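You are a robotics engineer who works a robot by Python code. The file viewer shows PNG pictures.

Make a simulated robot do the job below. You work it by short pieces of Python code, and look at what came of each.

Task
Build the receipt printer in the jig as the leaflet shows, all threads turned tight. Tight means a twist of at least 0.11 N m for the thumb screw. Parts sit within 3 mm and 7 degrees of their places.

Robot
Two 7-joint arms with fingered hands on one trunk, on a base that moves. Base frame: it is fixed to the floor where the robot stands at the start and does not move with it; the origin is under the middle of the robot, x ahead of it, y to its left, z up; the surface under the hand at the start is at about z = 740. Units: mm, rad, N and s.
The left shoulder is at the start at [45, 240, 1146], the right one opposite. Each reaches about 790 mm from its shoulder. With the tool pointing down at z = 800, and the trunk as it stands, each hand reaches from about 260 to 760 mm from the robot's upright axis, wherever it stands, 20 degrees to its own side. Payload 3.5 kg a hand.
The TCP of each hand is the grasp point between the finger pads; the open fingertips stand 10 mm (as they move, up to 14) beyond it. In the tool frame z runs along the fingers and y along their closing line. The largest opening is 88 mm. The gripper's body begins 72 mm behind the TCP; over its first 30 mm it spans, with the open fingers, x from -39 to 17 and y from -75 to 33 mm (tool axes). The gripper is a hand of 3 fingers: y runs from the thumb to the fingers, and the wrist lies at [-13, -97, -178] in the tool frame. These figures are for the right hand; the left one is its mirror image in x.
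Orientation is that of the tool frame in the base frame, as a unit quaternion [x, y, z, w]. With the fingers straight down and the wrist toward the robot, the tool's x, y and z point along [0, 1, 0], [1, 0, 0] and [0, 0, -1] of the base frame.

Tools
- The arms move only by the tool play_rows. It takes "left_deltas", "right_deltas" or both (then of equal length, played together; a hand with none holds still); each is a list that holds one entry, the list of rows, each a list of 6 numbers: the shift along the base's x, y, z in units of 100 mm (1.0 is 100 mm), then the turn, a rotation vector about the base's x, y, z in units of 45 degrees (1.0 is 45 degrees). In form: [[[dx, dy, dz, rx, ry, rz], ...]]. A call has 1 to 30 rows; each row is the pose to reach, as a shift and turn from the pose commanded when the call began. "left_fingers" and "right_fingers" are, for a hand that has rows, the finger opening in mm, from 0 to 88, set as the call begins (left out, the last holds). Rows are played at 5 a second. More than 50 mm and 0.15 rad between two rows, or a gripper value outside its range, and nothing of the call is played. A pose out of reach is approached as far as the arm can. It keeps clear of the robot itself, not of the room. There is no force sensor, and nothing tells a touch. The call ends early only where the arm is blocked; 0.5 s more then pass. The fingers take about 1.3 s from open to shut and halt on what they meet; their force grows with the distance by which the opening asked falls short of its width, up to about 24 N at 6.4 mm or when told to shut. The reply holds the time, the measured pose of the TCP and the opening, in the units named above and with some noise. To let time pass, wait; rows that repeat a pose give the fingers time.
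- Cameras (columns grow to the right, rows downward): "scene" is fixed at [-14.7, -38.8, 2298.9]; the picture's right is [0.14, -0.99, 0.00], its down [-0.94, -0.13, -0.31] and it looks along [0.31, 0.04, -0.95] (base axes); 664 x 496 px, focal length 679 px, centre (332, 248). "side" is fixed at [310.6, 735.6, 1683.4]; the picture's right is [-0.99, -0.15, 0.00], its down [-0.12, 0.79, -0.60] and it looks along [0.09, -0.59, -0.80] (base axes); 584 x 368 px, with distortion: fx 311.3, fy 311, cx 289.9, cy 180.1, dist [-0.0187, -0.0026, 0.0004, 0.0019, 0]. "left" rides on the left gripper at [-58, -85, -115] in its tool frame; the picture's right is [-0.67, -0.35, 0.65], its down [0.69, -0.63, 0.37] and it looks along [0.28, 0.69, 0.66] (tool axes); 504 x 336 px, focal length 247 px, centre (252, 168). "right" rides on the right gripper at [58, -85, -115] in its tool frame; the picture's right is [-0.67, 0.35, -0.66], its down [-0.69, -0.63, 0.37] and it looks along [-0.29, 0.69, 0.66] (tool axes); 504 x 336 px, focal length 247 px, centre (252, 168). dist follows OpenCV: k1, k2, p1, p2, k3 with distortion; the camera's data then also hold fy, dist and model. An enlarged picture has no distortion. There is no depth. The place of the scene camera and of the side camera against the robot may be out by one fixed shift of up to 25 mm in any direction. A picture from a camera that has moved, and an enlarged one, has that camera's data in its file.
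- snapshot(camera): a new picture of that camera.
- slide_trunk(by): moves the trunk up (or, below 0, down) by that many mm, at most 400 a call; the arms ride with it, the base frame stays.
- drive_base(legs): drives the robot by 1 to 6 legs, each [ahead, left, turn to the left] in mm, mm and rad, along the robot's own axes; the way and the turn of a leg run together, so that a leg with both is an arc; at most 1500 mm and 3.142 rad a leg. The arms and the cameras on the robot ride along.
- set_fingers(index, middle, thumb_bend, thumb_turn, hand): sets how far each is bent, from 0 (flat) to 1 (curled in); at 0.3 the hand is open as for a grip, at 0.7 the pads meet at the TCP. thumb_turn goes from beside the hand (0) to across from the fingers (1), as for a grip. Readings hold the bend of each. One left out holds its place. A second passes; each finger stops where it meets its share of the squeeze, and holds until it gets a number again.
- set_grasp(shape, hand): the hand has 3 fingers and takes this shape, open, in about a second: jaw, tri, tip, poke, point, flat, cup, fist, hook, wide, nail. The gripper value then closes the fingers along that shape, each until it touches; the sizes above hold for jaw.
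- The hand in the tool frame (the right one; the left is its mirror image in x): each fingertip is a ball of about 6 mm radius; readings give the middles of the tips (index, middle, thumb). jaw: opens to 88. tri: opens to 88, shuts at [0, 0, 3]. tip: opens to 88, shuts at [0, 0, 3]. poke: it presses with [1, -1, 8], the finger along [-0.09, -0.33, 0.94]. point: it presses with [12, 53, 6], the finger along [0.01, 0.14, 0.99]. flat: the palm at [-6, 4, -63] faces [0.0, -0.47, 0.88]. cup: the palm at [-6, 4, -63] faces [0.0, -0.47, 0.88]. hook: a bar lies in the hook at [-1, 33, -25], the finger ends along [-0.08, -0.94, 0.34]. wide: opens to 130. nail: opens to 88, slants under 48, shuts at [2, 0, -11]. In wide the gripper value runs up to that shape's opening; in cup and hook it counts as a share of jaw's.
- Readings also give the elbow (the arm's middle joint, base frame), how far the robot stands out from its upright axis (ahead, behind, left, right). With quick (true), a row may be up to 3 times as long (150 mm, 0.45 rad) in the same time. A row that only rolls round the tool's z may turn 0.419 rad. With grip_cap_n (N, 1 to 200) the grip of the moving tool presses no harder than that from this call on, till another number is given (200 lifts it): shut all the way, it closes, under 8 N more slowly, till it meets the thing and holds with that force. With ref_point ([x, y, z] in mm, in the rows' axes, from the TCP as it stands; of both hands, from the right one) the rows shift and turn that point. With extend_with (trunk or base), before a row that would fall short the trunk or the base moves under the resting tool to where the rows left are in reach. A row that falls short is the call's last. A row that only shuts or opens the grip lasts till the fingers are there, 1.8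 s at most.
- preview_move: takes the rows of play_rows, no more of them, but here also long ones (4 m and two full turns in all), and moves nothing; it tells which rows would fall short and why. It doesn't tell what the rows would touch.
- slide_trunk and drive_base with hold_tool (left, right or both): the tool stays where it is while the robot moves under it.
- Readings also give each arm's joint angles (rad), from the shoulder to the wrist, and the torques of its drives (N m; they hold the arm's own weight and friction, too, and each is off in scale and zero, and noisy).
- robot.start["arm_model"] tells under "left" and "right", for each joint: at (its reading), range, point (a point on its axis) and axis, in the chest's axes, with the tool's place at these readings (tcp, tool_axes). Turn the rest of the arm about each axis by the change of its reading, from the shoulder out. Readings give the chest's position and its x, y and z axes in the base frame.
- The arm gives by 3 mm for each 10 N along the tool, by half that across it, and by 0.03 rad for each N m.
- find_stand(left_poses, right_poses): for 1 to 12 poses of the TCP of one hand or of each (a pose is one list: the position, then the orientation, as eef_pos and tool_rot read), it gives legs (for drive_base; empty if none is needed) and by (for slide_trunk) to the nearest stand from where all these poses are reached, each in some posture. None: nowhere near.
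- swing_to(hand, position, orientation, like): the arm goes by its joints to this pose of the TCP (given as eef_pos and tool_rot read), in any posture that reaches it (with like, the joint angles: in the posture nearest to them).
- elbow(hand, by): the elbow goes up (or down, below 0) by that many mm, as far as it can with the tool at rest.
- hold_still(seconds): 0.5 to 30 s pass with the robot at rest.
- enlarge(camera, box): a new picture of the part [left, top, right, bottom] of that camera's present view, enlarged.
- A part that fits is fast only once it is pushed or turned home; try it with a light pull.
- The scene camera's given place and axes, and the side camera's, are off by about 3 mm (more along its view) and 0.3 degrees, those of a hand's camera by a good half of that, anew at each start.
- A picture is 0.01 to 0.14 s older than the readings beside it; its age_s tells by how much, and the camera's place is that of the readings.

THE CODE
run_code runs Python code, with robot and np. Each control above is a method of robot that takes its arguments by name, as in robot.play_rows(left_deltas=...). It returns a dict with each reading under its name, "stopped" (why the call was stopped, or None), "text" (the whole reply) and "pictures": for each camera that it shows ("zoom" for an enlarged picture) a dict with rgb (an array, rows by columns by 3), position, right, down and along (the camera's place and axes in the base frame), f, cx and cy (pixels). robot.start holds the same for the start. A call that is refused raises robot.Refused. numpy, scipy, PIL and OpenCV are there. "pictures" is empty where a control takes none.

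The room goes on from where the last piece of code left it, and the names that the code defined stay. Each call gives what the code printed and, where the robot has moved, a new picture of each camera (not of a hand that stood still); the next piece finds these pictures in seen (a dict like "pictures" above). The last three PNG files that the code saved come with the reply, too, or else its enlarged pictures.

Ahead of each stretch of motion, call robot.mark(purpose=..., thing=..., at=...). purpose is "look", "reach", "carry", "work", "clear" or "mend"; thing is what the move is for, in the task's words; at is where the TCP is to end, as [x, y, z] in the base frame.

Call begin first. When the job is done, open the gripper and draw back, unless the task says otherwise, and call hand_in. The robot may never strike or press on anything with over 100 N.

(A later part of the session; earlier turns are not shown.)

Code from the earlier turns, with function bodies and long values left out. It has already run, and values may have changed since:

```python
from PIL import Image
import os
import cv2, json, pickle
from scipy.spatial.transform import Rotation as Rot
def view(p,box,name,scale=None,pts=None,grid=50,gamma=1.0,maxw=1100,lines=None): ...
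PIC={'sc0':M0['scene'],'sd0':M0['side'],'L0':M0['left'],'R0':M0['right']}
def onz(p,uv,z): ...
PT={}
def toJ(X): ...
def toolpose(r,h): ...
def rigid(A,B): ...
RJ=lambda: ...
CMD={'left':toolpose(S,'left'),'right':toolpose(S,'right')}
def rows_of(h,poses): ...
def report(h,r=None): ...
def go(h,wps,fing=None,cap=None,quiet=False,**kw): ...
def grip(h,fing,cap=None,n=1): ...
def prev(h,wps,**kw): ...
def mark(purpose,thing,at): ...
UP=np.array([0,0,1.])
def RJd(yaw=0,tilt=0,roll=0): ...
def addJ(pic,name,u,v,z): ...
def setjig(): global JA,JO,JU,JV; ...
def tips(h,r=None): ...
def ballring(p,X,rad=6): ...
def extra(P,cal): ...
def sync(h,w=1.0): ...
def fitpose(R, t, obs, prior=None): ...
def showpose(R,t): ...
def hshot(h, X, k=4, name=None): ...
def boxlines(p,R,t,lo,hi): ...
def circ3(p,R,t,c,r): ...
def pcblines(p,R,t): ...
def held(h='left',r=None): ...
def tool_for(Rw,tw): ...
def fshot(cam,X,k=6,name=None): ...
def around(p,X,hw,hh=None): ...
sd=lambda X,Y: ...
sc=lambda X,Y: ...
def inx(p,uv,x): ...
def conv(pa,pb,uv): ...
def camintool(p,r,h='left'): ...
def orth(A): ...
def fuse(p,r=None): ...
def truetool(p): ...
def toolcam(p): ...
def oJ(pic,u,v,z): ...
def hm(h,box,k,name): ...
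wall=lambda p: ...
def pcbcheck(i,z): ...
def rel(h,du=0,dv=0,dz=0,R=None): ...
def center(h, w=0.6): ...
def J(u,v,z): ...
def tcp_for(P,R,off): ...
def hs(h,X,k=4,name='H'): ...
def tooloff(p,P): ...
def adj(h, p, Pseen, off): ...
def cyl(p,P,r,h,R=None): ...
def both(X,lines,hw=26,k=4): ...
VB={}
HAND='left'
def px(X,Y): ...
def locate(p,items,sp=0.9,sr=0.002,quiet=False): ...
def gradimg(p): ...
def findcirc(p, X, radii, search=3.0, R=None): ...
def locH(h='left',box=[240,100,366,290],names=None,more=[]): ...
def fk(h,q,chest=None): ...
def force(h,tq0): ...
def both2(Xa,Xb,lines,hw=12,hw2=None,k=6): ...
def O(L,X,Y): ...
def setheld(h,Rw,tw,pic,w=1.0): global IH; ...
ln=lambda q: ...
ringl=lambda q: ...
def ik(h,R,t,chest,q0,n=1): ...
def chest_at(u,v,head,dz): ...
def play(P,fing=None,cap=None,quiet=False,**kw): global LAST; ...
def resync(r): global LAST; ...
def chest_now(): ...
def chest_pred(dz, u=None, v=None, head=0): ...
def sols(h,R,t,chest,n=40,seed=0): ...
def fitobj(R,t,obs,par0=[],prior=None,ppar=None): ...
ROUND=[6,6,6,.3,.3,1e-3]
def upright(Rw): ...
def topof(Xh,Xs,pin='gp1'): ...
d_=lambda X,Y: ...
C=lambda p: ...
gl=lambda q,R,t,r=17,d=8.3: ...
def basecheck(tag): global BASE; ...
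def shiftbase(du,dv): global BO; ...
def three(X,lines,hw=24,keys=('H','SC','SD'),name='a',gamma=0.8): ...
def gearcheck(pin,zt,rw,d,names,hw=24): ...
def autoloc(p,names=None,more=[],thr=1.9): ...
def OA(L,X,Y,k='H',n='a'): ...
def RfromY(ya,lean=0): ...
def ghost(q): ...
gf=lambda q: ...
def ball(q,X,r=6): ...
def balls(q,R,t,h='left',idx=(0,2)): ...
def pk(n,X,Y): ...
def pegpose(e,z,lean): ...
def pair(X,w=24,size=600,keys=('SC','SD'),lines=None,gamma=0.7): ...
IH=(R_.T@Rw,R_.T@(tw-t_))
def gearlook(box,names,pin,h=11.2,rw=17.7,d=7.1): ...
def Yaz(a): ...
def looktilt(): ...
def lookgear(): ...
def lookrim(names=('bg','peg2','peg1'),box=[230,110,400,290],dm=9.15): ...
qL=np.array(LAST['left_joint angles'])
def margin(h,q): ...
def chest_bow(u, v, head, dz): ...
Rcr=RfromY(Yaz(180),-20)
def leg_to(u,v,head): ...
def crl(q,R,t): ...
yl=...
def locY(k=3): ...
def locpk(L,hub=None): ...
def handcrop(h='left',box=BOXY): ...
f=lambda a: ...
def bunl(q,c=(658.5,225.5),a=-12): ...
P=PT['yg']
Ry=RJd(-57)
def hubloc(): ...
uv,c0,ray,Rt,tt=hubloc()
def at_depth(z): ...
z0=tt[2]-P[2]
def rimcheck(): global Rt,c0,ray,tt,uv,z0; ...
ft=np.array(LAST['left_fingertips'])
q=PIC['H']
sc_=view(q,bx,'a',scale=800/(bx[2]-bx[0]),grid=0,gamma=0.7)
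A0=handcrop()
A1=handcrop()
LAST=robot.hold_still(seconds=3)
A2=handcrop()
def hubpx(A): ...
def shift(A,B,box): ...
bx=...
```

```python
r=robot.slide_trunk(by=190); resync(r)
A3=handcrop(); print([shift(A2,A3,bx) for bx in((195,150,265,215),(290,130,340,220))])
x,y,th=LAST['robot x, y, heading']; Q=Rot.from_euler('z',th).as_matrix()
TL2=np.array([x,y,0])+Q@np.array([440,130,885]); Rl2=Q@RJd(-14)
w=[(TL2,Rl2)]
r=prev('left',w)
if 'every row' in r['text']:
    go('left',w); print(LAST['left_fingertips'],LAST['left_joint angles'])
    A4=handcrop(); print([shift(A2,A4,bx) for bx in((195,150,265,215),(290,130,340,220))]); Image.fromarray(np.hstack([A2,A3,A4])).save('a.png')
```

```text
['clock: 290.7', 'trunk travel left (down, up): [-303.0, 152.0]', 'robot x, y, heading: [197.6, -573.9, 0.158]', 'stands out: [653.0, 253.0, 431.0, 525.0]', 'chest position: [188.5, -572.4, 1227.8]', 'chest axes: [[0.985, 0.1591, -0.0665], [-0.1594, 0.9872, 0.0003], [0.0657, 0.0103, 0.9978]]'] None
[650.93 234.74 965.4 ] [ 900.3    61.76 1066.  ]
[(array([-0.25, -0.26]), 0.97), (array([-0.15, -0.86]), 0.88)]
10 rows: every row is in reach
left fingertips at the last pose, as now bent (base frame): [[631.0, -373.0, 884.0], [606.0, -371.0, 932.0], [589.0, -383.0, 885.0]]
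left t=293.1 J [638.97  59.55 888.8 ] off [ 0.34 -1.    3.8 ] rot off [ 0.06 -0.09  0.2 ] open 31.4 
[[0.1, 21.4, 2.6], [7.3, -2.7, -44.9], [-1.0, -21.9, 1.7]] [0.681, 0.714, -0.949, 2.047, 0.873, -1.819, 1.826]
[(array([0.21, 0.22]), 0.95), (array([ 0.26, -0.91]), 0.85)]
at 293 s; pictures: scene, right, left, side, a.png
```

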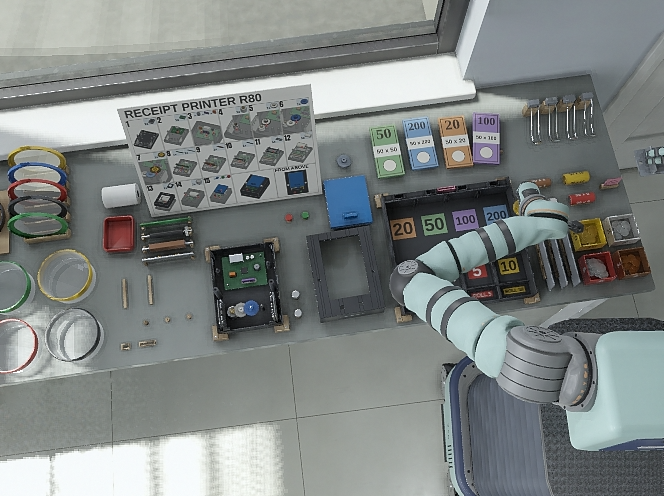

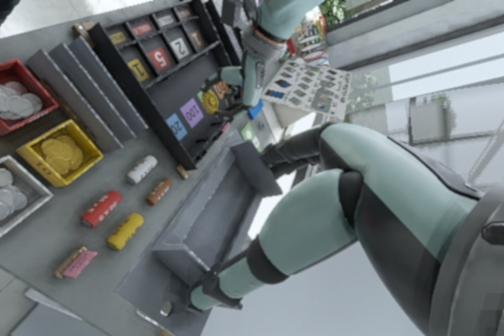

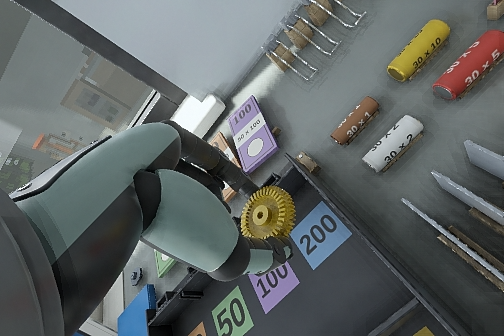

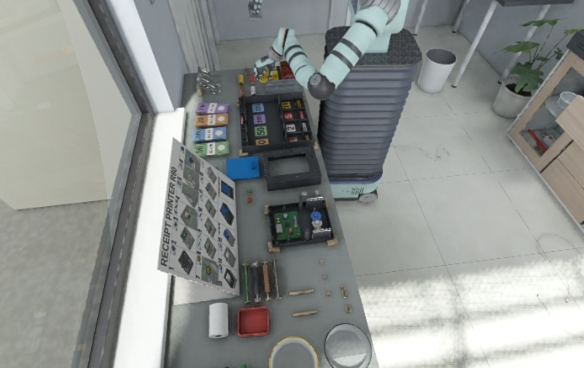

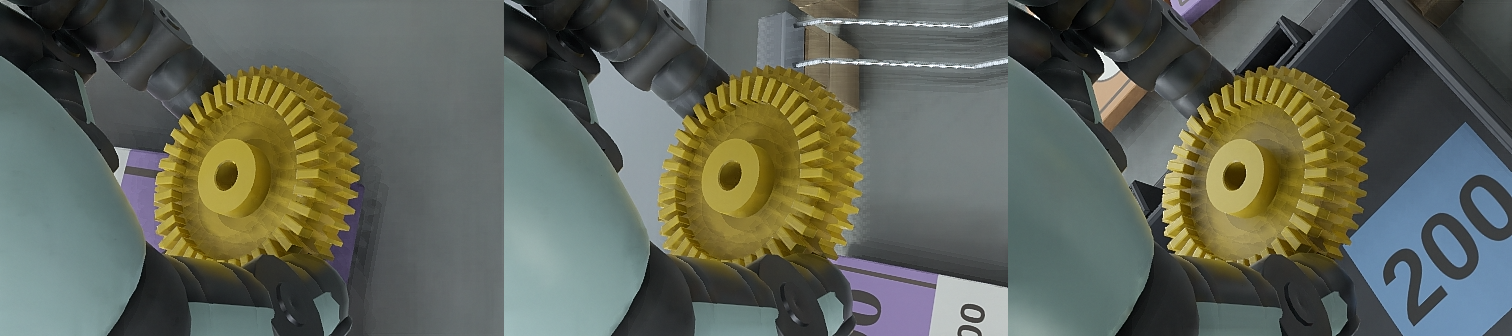

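```python
Rch,cch=chest_now(); x,y,th=LAST['robot x, y, heading']
def chest_to(u,v,head):
    Q=Rot.from_euler('z',head-th).as_matrix(); return Q@Rch,J(u,v,0)+Q@(cch-[x,y,0])
T={'left':[('gp3',RJd(-14),J(33,-55,786)),('gp3hi',RJd(-14),J(33,-55,840)),('bar',RJd(0),J(-175,190,760)),('slot',RJd(0),J(0,-80,800)),('slothi',RJd(0),J(-20,-80,835)),('over',RJd(0),J(-80,0,855)),('roll',RJd(0),J(-275,255,765)),('roll90',RJd(-90),J(-275,255,765)),('scrL',RJd(-30),J(-63,-12,840))],
   'right':[('cradle',Rcr,J(0,45,800)),('cover',RJd(0),J(230,-80,785)),('cov2',RJd(0),J(0,-74,820)),('screw',RJd(0),J(112,-57,760)),('scrR',RJd(30),J(63,-12,840)),('lid',RJd(0),J(268,140,765)),('lid2',RJd(0),J(0,-10,840)),('btn',RJd(0),J(120,160,755))]}
for u,v,hd in((50,-420,0),(60,-420,8),(90,-420,16.6),(20,-420,8)):
    ch=chest_to(u,v,np.radians(hd)); o=[]
    for h in T:
        for n,R,t in T[h]:
            e,q=ik(h,R,t,ch,qL if h=='left' else np.array([.6,.3,-.8,1.5,.8,-1.2,.5]),2); o.append('%s e%.0f q4 %.2f q2 %.2f'%(n,e,q[3],q[1]))
    print(u,v,hd); print('  ',' | '.join(o[:9])); print('  ',' | '.join(o[9:]))
```

```text
50 -420 0
   gp3 e0 q4 2.04 q2 0.55 | gp3hi e0 q4 2.19 q2 0.54 | bar e0 q4 1.30 q2 0.89 | slot e0 q4 2.15 q2 0.47 | slothi e0 q4 2.29 q2 0.51 | over e0 q4 2.24 q2 0.84 | roll e0 q4 0.78 q2 0.83 | roll90 e74 q4 0.20 q2 0.79 | scrL e0 q4 2.21 q2 1.08
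   cradle e0 q4 0.96 q2 -0.05 | cover e0 q4 1.90 q2 0.30 | cov2 e0 q4 1.56 q2 -0.21 | screw e0 q4 1.61 q2 0.04 | scrR e0 q4 1.61 q2 0.14 | lid e0 q4 0.75 q2 0.15 | lid2 e0 q4 1.38 q2 -0.23 | btn e19 q4 0.20 q2 -0.24
60 -420 8
   gp3 e0 q4 1.97 q2 0.51 | gp3hi e0 q4 2.12 q2 0.49 | bar e0 q4 1.13 q2 0.73 | slot e0 q4 2.09 q2 0.47 | slothi e0 q4 2.23 q2 0.51 | over e0 q4 2.15 q2 0.76 | roll e0 q4 0.27 q2 0.53 | roll90 e96 q4 0.20 q2 0.67 | scrL e0 q4 2.12 q2 0.98
   cradle e0 q4 1.14 q2 0.10 | cover e0 q4 2.00 q2 0.40 | cov2 e0 q4 1.62 q2 -0.20 | screw e0 q4 1.69 q2 0.07 | scrR e0 q4 1.71 q2 0.17 | lid e0 q4 1.02 q2 0.29 | lid2 e0 q4 1.47 q2 -0.22 | btn e0 q4 0.44 q2 -0.09
90 -420 16.6
   gp3 e0 q4 1.92 q2 0.49 | gp3hi e0 q4 2.07 q2 0.50 | bar e0 q4 0.87 q2 0.55 | slot e0 q4 2.05 q2 0.51 | slothi e0 q4 2.18 q2 0.55 | over e0 q4 2.06 q2 0.74 | roll e31 q4 0.19 q2 0.47 | roll90 e126 q4 0.20 q2 0.57 | scrL e0 q4 2.02 q2 0.91
   cradle e0 q4 1.25 q2 0.20 | cover e0 q4 2.06 q2 0.37 | cov2 e0 q4 1.62 q2 -0.22 | screw e0 q4 1.73 q2 0.06 | scrR e0 q4 1.77 q2 0.16 | lid e0 q4 1.23 q2 0.36 | lid2 e0 q4 1.50 q2 -0.19 | btn e0 q4 0.77 q2 0.05
20 -420 8
   gp3 e0 q4 1.88 q2 0.40 | gp3hi e0 q4 2.03 q2 0.38 | bar e0 q4 1.13 q2 0.65 | slot e0 q4 2.01 q2 0.36 | slothi e0 q4 2.15 q2 0.38 | over e0 q4 2.11 q2 0.61 | roll e0 q4 0.50 q2 0.56 | roll90 e87 q4 0.20 q2 0.62 | scrL e0 q4 2.09 q2 0.84
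   cradle e0 q4 1.24 q2 0.20 | cover e0 q4 2.01 q2 0.48 | cov2 e0 q4 1.74 q2 -0.12 | screw e0 q4 1.76 q2 0.15 | scrR e0 q4 1.78 q2 0.25 | lid e0 q4 1.02 q2 0.36 | lid2 e0 q4 1.59 q2 -0.13 | btn e0 q4 0.64 q2 0.02
at 293 s; pictures: none, as the robot has not moved
```

```python
lg=leg_to(45,-420,np.radians(3)); print(lg)
r=robot.drive_base(legs=[lg]); resync(r)
x,y,th=r['robot x, y, heading']; print('stand',toJ(np.array([x,y,0])),np.degrees(th))
A5=handcrop(); print([shift(A4,A5,bx) for bx in((195,150,265,215),(290,130,340,220))],LAST['left_fingertips'],LAST['right_fingertips'])
R_,t_=toolpose(LAST,'left'); Pg=t_+R_@np.array([-0.3,0,-2.3])
hs('left',Pg-UP*4,4); fshot('scene',Pg,name='SC'); fshot('side',Pg,name='SD')
q=PIC['H']; bx=around(q,Pg-UP*4,26*q['f']/np.linalg.norm(Pg-q['position'])); sc_=view(q,bx,'a',scale=900/(bx[2]-bx[0]),grid=0,gamma=0.7); VB['a']=(bx[0],bx[1],sc_)
pair(Pg-UP*3,w=30)
```

```text
[-148.92113605844503, 648.6596020734081, -0.10564012244017011]
['clock: 297.0', 'trunk travel left (down, up): [-303.0, 152.0]', 'robot x, y, heading: [-28.6, 70.8, 0.07]', 'stands out: [495.0, 241.0, 464.0, 527.0]', 'chest position: [-35.1, 67.4, 1227.3]', 'chest axes: [[0.9954, 0.0694, -0.0656], [-0.0695, 0.9976, 0.002], [0.0656, 0.0026, 0.9978]]'] None
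[  2.31  32.26 888.8 ] [ 263.9    10.49 1066.5 ]
stand [  27.21 -425.24    0.  ] 4.010704565915763
[(array([1.01, 7.77]), 0.95), (array([2.09, 9.86]), 0.88)] [[0.4, 19.9, 3.3], [7.3, -2.7, -44.9], [0.1, -23.2, 3.2]] [[4.4, 53.5, -0.1], [-8.9, 51.2, 3.0], [-0.1, -46.9, 2.2]]
at 297 s; pictures: scene, right, left, side, a.png, bc.png
```

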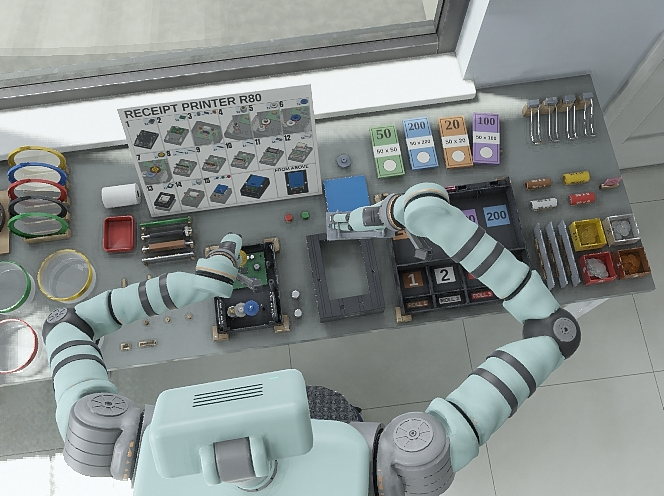

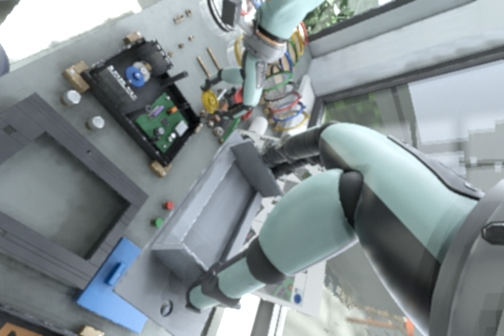

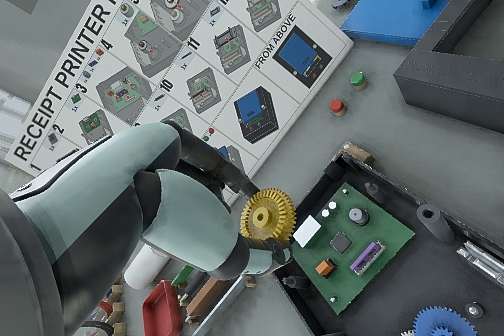

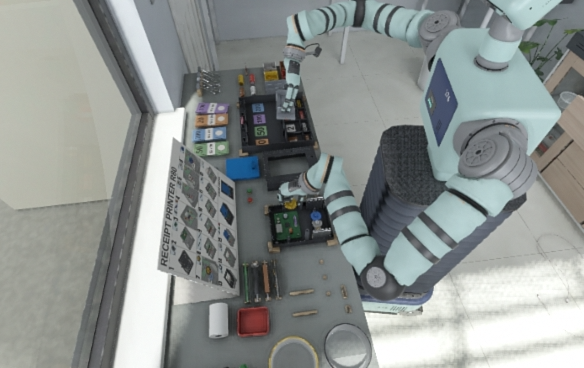

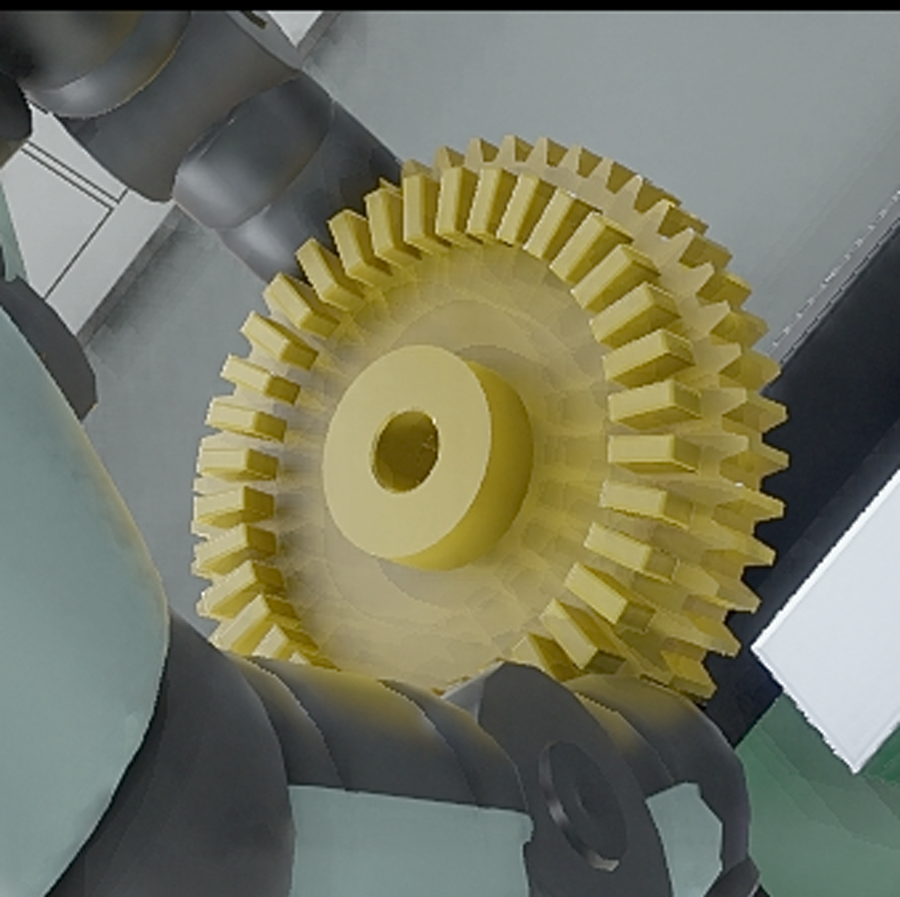

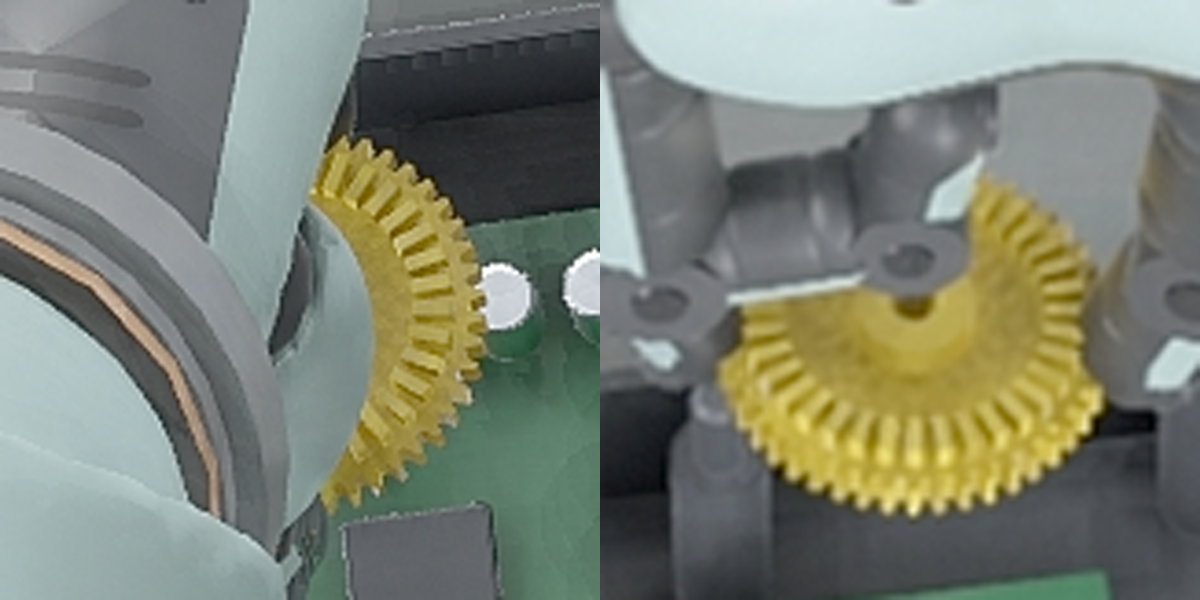

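```python
locH('left',box=[280,50,504,336],names=['postR','gp3','jFR','gp2'])
hub=[(420,345),(470,365),(492,420),(470,505),(420,548),(385,558),(340,530),(323,470),(335,405),(372,360)]
wt=[(510,137),(545,138),(578,147),(610,160),(640,176),(667,200),(692,228),(712,264),(728,303),(741,345),(748,390),(475,139),(443,148)]
obs=[OA(lambda p:('c',p[2],0),*x) for x in hub]+[OA(lambda p:('c',p[1],-p[0]),*x) for x in wt]+[OA((0,0,0),405,451)]*2+[OA((0,0,0),312,305,'SD','c')]*2+[OA(lambda p:('c',p[1],-p[0]-3.9),*x,'SD','c') for x in [(320,516),(270,510),(222,488),(365,512),(410,495),(450,465)]]+[OA(lambda p:('c',p[1],-p[0]-2),*x,'SC','b') for x in [(486,345),(484,290),(465,225),(473,400)]]
Rw,tw=fitobj(RJ(),Pg,obs,[4.6,20.2,6],ROUND,[0.4,0.3,0.2])
R_,t_=truetool('H'); print(tooloff('H',tw),'wheel mid',tooloff('H',tw-Rw[:,2]*6.5),'axis in tool',R_.T@Rw[:,2],'true',toJ(t_),'cmd',toJ(CMD['left'][1]))
three(tw-UP*4,lambda q:yl(q,Rw,tw),hw=26)
```

```text
[('postR', 3.5), ('gp3', 2.2), ('jFR', 2.8)]
perr [-1.15  0.13  0.39] [-0.09  0.23 -0.08] res [-0.3 -0.1  0.1  0.1  0.2 -0. ]
res/sigma [-0.3  0.7  0.5 -0.5 -1.5  0.5 -0.2 -0.8  0.9  1.  -0.3  0.3 -0.4 -0.3  0.7  0.5  0.9 -0.1 -0.6 -0.2 -0.2  0.4 -0.2 -0.2 -0.8 -0.2 -0.8 -0.4 -1.2 -0.4 -1.2  0.7 -0.2
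 -3.1  1.4  0.8 -0.7 -0.6 -1.4  0.2  0.9] par [ 4.15 19.82  6.02]
J [  0.89  31.39 890.99] rot [ 1.14  1.37 -0.  ]
[-0.01 -1.44 -2.35] wheel mid [ 0.16 -1.33  4.15] axis in tool [-0.03 -0.02 -1.  ] true [  1.13  32.81 888.63] cmd [  2.31  32.26 888.8 ]
at 297 s; pictures: a.png
```

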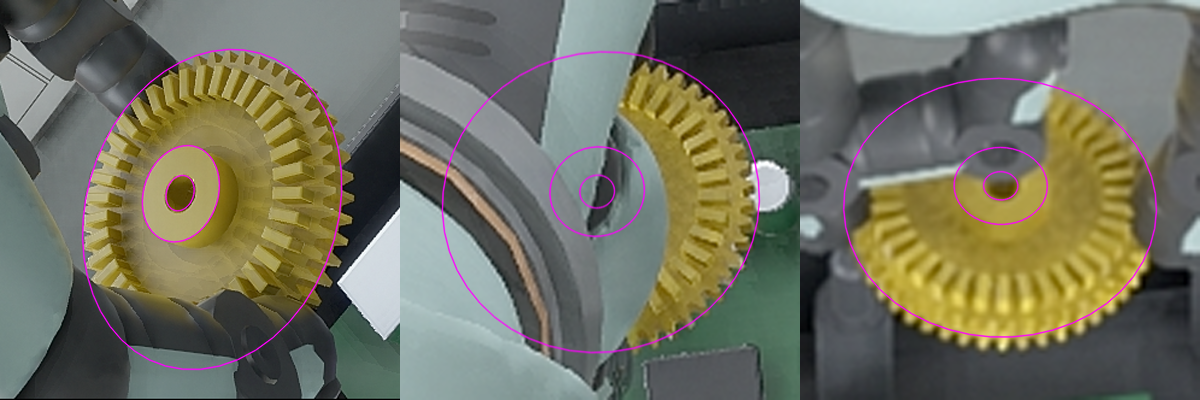

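```python
setheld('left',Rw,tw,'H',w=0.0)
yaw_now=np.degrees(np.arctan2(*(RJ().T@CMD['left'][0][:,1])[[1,0]]))-90; print('yaw',yaw_now)
Rt=Rot.from_rotvec(UP*np.radians(5-yaw_now)).as_matrix()@upright(Rw); Pt=PT['gp3']+UP*(8.1+4.5)-JU*2.0-JV*0.8
t1,R1=tool_for(Rt,Pt); print(toJ(t1))
w=[(J(22,-40,850),R1),(t1+UP*22-JU*2,R1),(t1,R1)]
r=prev('left',w,blend=20,vmax=30,slow=14)
def gearlook(box,names,pin,h=8.1):
    R0,t0=held(HAND)
    hs(HAND,t0-UP*4,4); fshot('side',t0,name='SD'); fshot('scene',t0,name='SC')
    locH(HAND,box=box,names=names)
    R_,t_=truetool('H'); Rw,tw=R_@IH[0],R_@IH[1]+t_
    uh,s2=findcirc('H',tw,[2.2,6],search=2.5,R=Rw); Ph=onz(PIC['H'],uh,tw[2])
    print('top by hand pose',toJ(tw),'hand pic',toJ(Ph),round(s2,1)); print('bore bottom',toJ(tw-Rw[:,2]*h),'pin',toJ(PT[pin]))
    three(tw-UP*4,lambda q:yl(q,Rw,tw),hw=27); return Rw,tw
if 'every row' in r['text']:
    go('left',w,blend=20,vmax=30,slow=14); print(LAST['left_fingertips'])
    Rw,tw=gearlook([130,60,460,330],['postR','jNR','postL','gp2','gp1'],'gp3')
```

```text
true-aim [-1.18  0.55 -0.17] [-0.28 -0.05  0.  ]
in hand [-0.01 -1.44 -2.35]
yaw -10.1180499426506
[ 30.66 -54.72 798.78]
9 rows: every row is in reach
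left fingertips at the last pose, as now bent (base frame): [[346.0, 182.0, 795.0], [322.0, 182.0, 843.0], [306.0, 167.0, 795.0]]
left t=299.2 J [ 28.55 -55.08 799.2 ] off [-2.11 -0.36  0.42] rot off [ 0.04  0.04 -0.  ] open 31.6 
[[0.5, 20.7, 2.2], [7.3, -2.7, -44.9], [0.1, -23.2, 3.2]]
[('postR', 2.3), ('jNR', 3.1), ('postL', 1.4), ('gp2', 1.8), ('gp1', 2.4)]
perr [-0.02 -1.    0.36] [-0.13 -0.05  0.37] res [-0.1 -1.  -0.2 -0.   0.6  1.4]
Traceback (most recent call last):
  File "code226", line 17, in <module>
    Rw,tw=gearlook([130,60,460,330],['postR','jNR','postL','gp2','gp1'],'gp3')
          ~~~~~~~~^^^^^^^^^^^^^^^^^^^^^^^^^^^^^^^^^^^^^^^^^^^^^^^^^^^^^^^^^^^^
  File "code226", line 12, in gearlook
    uh,s2=findcirc('H',tw,[2.2,6],search=2.5,R=Rw); Ph=onz(PIC['H'],uh,tw[2])
                                                       ~~~^^^^^^^^^^^^^^^^^^^
  File "code11", line 30, in onz
    t,d=ray(p,uv); return t+d*(z-t[2])/d[2]
        ~~~^^^^^^
TypeError: 'numpy.ndarray' object is not callable
at 299 s; pictures: scene, left, side, 1356_zoom.png, 1357_zoom.png, 1358_zoom.png
```

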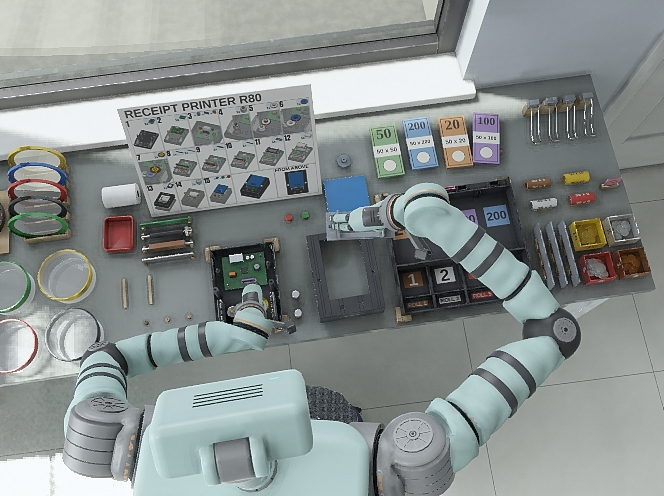

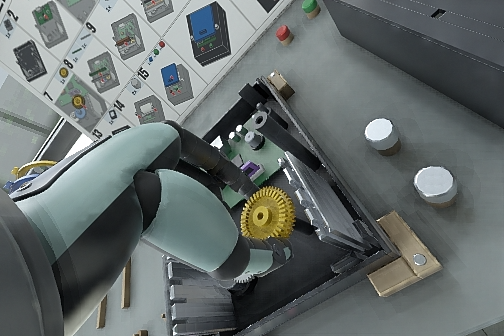

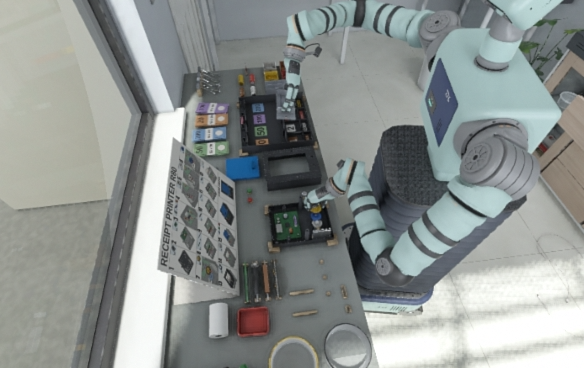

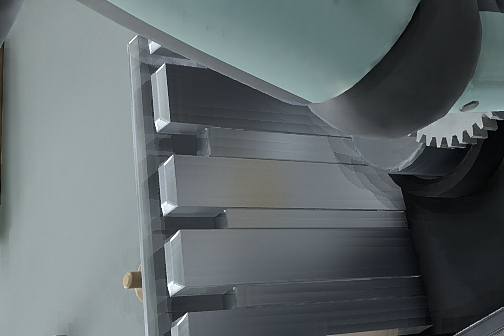

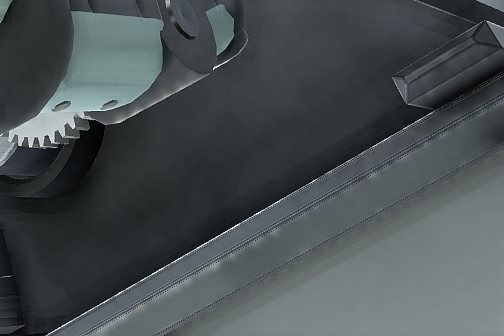

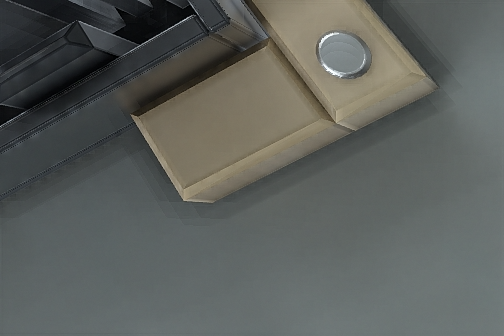

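```python
import linecache,re,ast
src=None
for k,v in linecache.cache.items():
    if k.startswith('code') and len(v)>2:
        txt=''.join(v[2])
        if re.search(r'^def ray\(',txt,re.M):
            for n_ in ast.parse(txt).body:
                if isinstance(n_,ast.FunctionDef) and n_.name=='ray': src=ast.get_source_segment(txt,n_); print(k)
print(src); exec(src,globals())
def hubloc(): raise RuntimeError('retired')
del rimcheck
Rw,tw=gearlook([240,60,460,300],['postR','jNR','jFR'],'gp3')
```

```text
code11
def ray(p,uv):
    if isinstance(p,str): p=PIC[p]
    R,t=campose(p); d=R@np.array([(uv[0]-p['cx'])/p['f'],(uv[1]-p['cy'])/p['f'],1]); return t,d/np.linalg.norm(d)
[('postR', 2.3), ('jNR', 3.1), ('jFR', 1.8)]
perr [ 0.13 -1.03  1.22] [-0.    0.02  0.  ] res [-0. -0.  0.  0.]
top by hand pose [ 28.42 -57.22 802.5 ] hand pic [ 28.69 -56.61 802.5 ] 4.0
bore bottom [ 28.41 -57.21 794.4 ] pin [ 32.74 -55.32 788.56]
at 299 s; pictures: a.png
```

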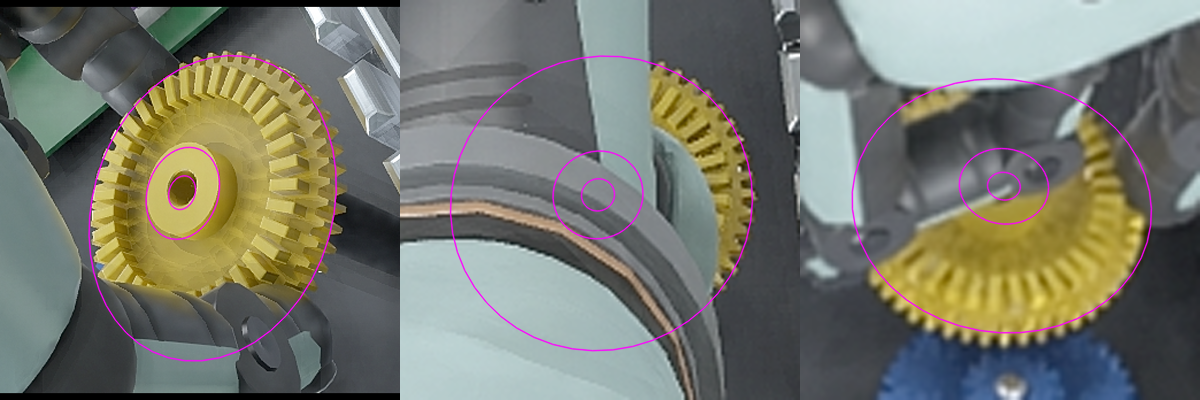

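```python
IH=(IH[0],IH[1]+np.array([-0.25,0.5,0]))
go('left',[rel('left',du=3.7,dv=1.2,dz=-3.6)],vmax=4)
Rw,tw=gearlook([240,60,460,300],['postR','jNR','jFR'],'gp3')
```

```text
left t=300.4 J [ 34.82 -52.26 793.  ] off [ 0.45  1.27 -2.18] rot off [0.2  0.02 0.  ] open 31.6 
[('postR', 2.4), ('jNR', 2.9), ('jFR', 1.9)]
perr [-1.01 -0.14  2.62] [-0.07  0.37 -0.07] res [-0.4 -0.1  0.   0.   0.2  0.1]
top by hand pose [ 33.48 -54.61 798.03] hand pic [ 33.51 -54.54 798.03] 3.5
bore bottom [ 33.47 -54.65 789.93] pin [ 32.74 -55.32 788.56]
at 300 s; pictures: scene, left, side, a.png
```

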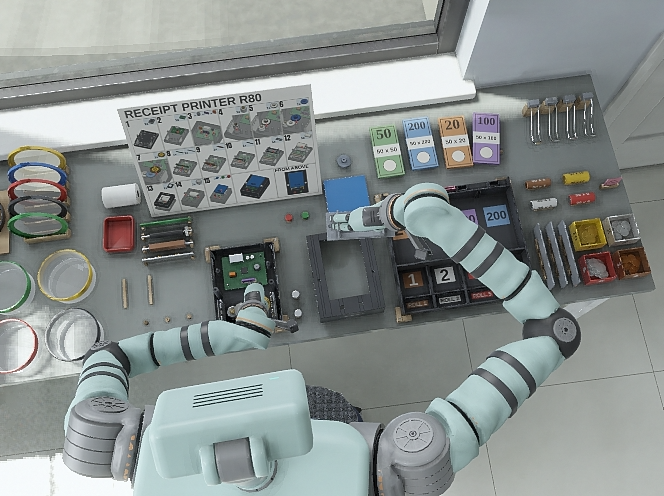

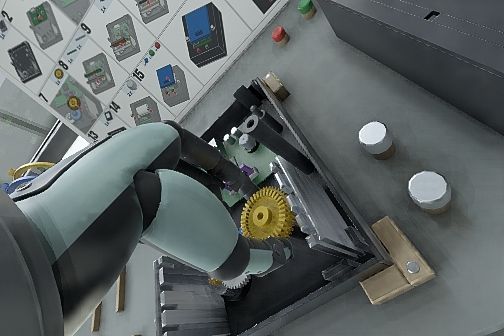

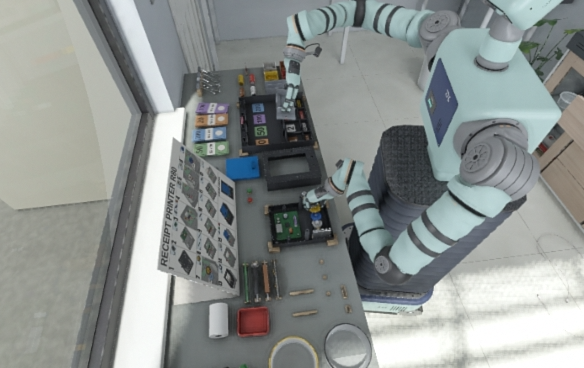

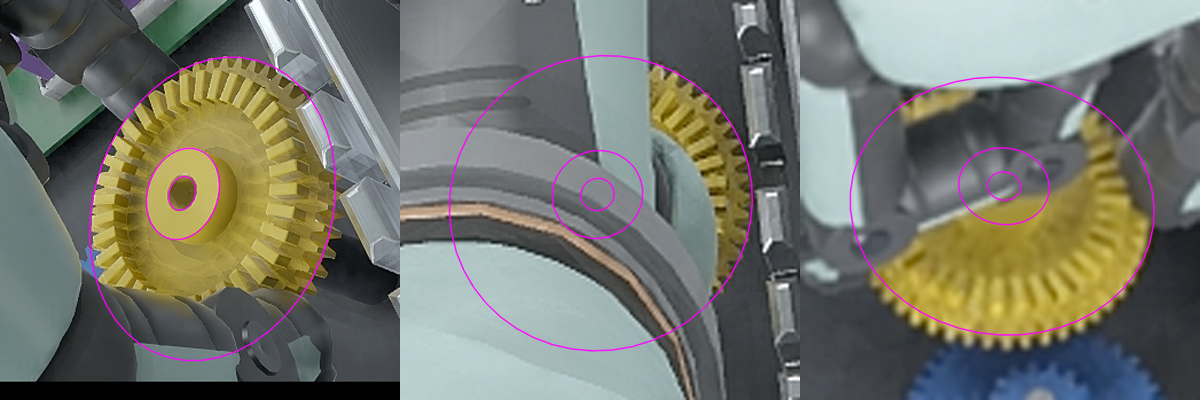

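```python
play({'left':[rel('left',du=-0.6,dv=-0.7,dz=-0.3)]*2})
Rw,tw=gearlook([240,60,460,300],['postR','jNR','jFR'],'gp3')
```

```text
left t=301.1 J [ 33.31 -52.75 794.8 ] off [-0.45  1.48 -0.08] rot off [ 0.04  0.04 -0.  ] open 31.6 
[('postR', 2.3), ('jNR', 3.2), ('jFR', 2.0)]
perr [-0.35 -0.81  1.33] [-0.13  0.3  -0.08] res [-0.4 -0.   0.  -0.   0.2  0.1]
top by hand pose [ 32.08 -55.7  797.54] hand pic [ 32.2  -55.69 797.54] 3.6
bore bottom [ 32.07 -55.74 789.44] pin [ 32.74 -55.32 788.56]
at 301 s; pictures: scene, side, a.png
```

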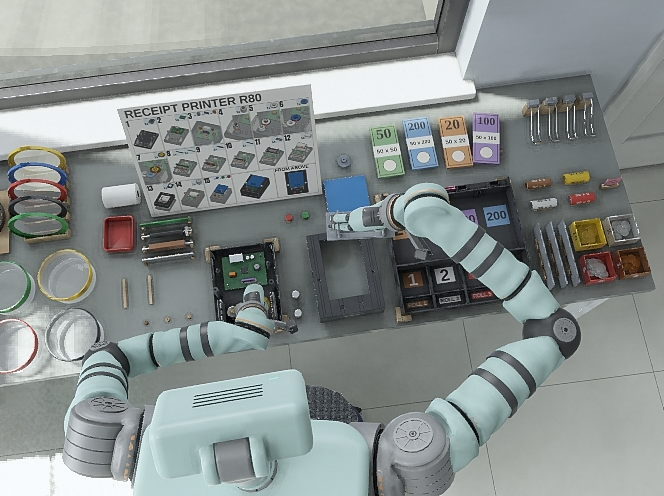

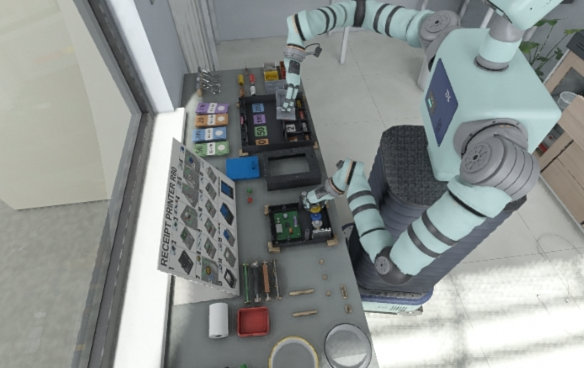

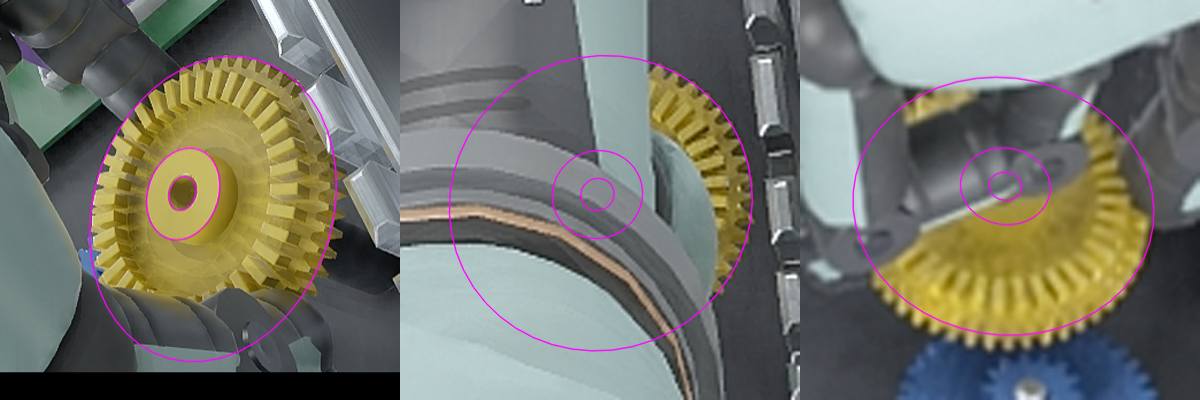

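```python
TQ0=np.array(LAST['left_joint torques'])
play({'left':[rel('left',du=0.3,dz=-1.3),rel('left',du=0.3,dz=-2.6),rel('left',du=0.3,dz=-3.9)]})
print(force('left',TQ0),LAST['left_fingertips'])
Rw,tw=gearlook([240,60,460,300],['postR','jNR','jFR'],'gp3')
```

```text
left t=301.8 J [ 32.46 -53.85 792.  ] off [-1.6   0.37  1.02] rot off [ 0.04  0.04 -0.  ] open 31.6 
[-0.15 -0.41  1.07] [[0.5, 20.7, 2.2], [7.3, -2.7, -44.9], [0.1, -23.2, 3.2]]
[('postR', 2.4), ('jNR', 3.1), ('jFR', 1.8)]
perr [ 0.08 -1.36  1.86] [-0.    0.01  0.01] res [-0.1 -0.   0.   0. ]
top by hand pose [ 32.24 -56.05 795.19] hand pic [ 32.28 -55.97 795.19] 3.7
bore bottom [ 32.24 -56.04 787.09] pin [ 32.74 -55.32 788.56]
at 302 s; pictures: scene, left, side, a.png
```

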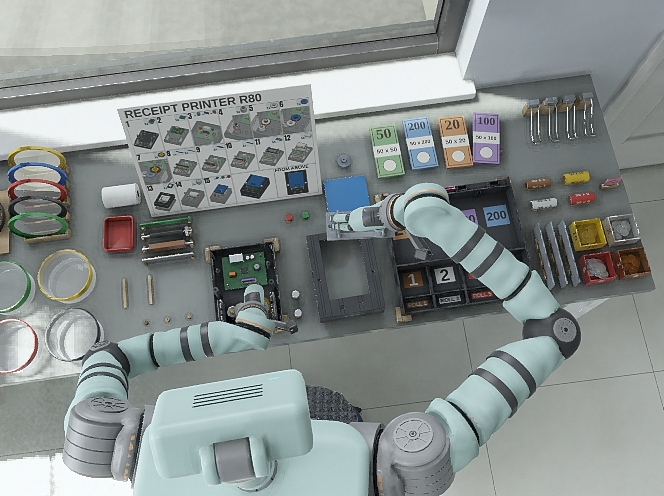

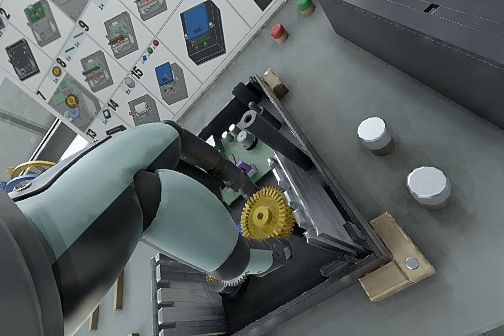

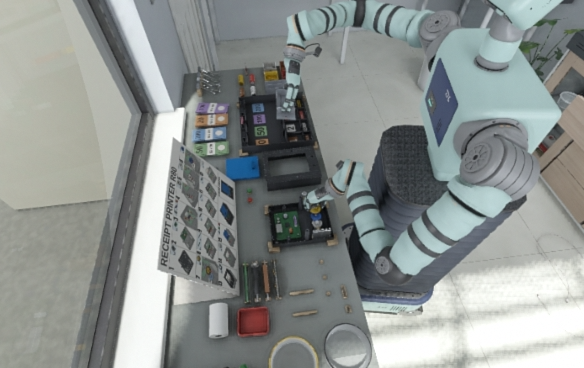

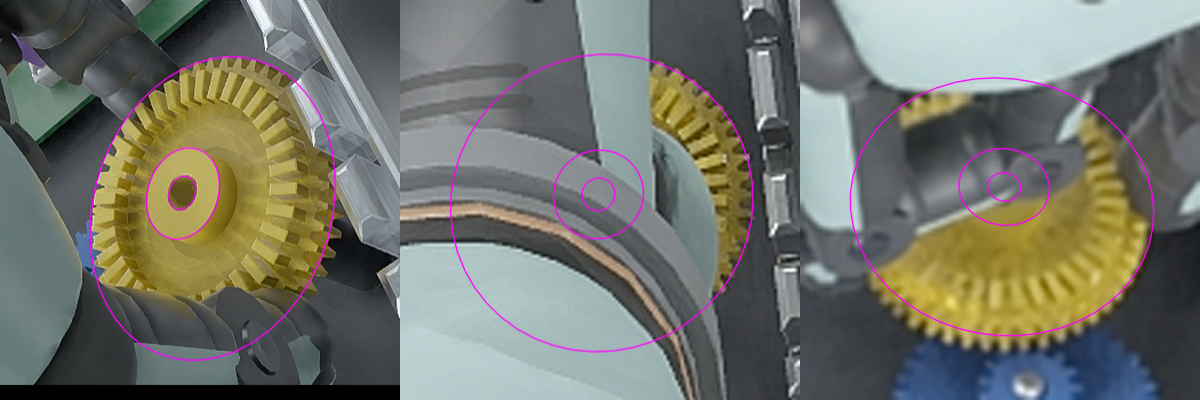

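```python
play({'left':[rel('left',du=0.2,dv=0.3,dz=-z) for z in(1.5,3,4.5)]})
print(force('left',TQ0),LAST['left_fingertips'])
Rw,tw=gearlook([240,60,460,300],['postR','jNR','jFR'],'gp3')
```

```text
left t=302.9 J [ 33.26 -53.98 783.9 ] off [-1.   -0.06 -2.58] rot off [ 0.13  0.11 -0.16] open 31.7 
[-1.22 -1.2   1.2 ] [[0.5, 19.2, 3.2], [7.3, -2.7, -44.9], [0.1, -23.2, 3.2]]
[('jNR', 3.0), ('jFR', 1.7)]
perr [-0.77 -1.09 -0.1 ] [0.02 0.05 0.01] res [-0.  0.]
top by hand pose [ 32.4  -55.36 786.99] hand pic [ 32.43 -55.28 786.99] 3.1
bore bottom [ 32.38 -55.35 778.89] pin [ 32.74 -55.32 788.56]
at 303 s; pictures: scene, left, side, a.png
```

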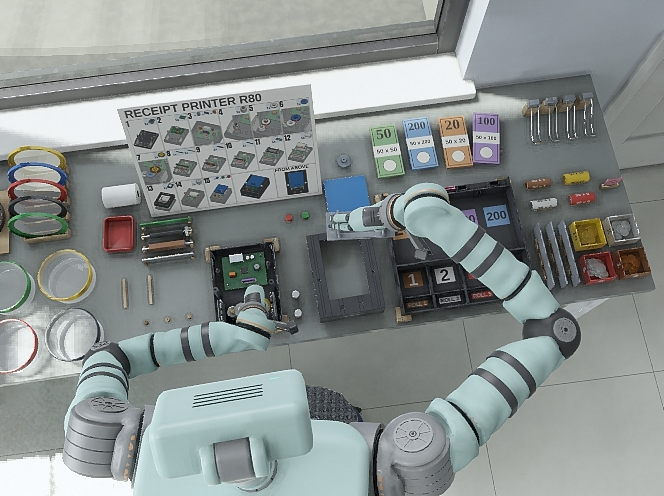

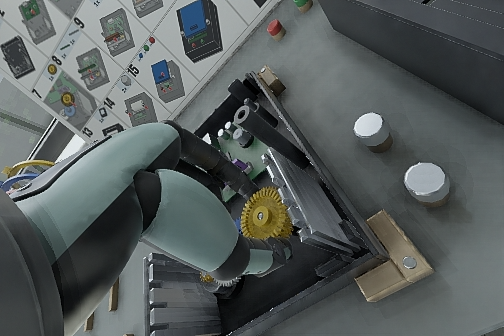

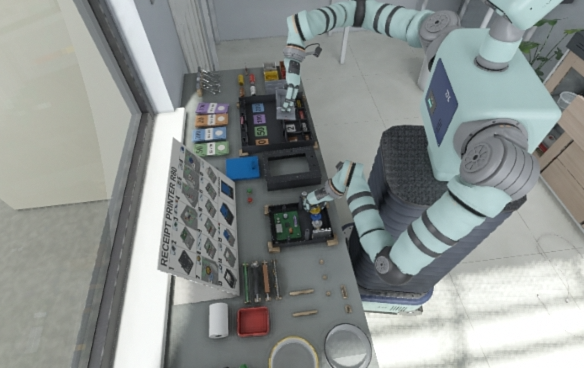

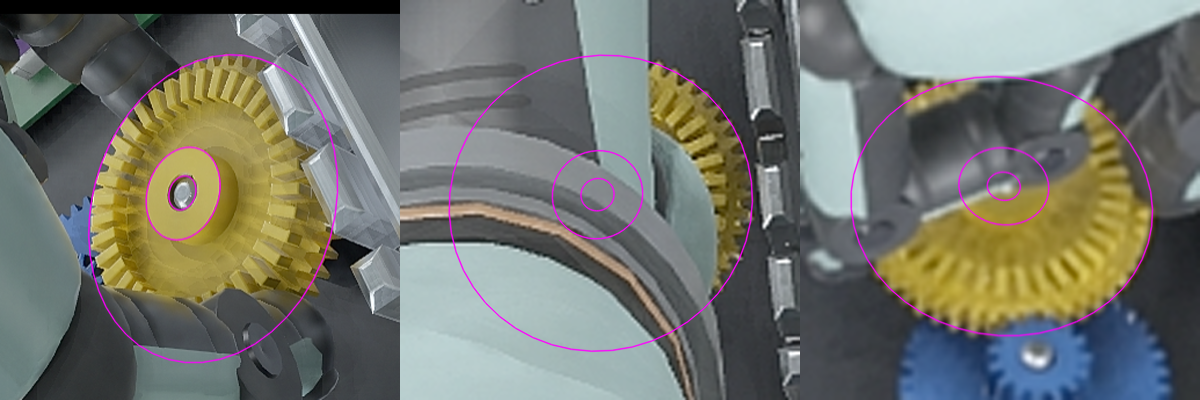

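```python
mark('clear','yellow gear',CMD['left'][1]+UP*50)
grip('left',45,5)
X=PT['gp3']-UP*1.4
hs('left',X-UP*4,5); fshot('side',X,name='SD'); fshot('scene',X,name='SC')
locH('left',box=[225,60,460,300],names=['postR','jNR','jFR','gp3'])
q=PIC['H']; bx=around(q,X-UP*4,22*q['f']/np.linalg.norm(X-q['position'])); sc_=view(q,bx,'a',scale=700/(bx[2]-bx[0]),grid=0,gamma=0.7,lines=yl(q,RJ(),X)); VB['a']=(bx[0],bx[1],sc_)
pair(X-UP*6-JU*8,w=32,lines=lambda q:yl(q,RJ(),X))
```

```text
left t=304.0 J [ 33.44 -53.72 784.1 ] off [-0.82  0.2  -2.38] rot off [ 0.04  0.04 -0.  ] open 43.4 
[('postR', 2.3), ('jNR', 3.0), ('jFR', 1.9), ('gp3', 2.8)]
perr [-0.28 -0.69  1.42] [-0.    0.01 -0.01] res [-0.1  0.   0.   0.1  0.  -0.2]
at 304 s; pictures: scene, left, side, a.png, bc.png
```

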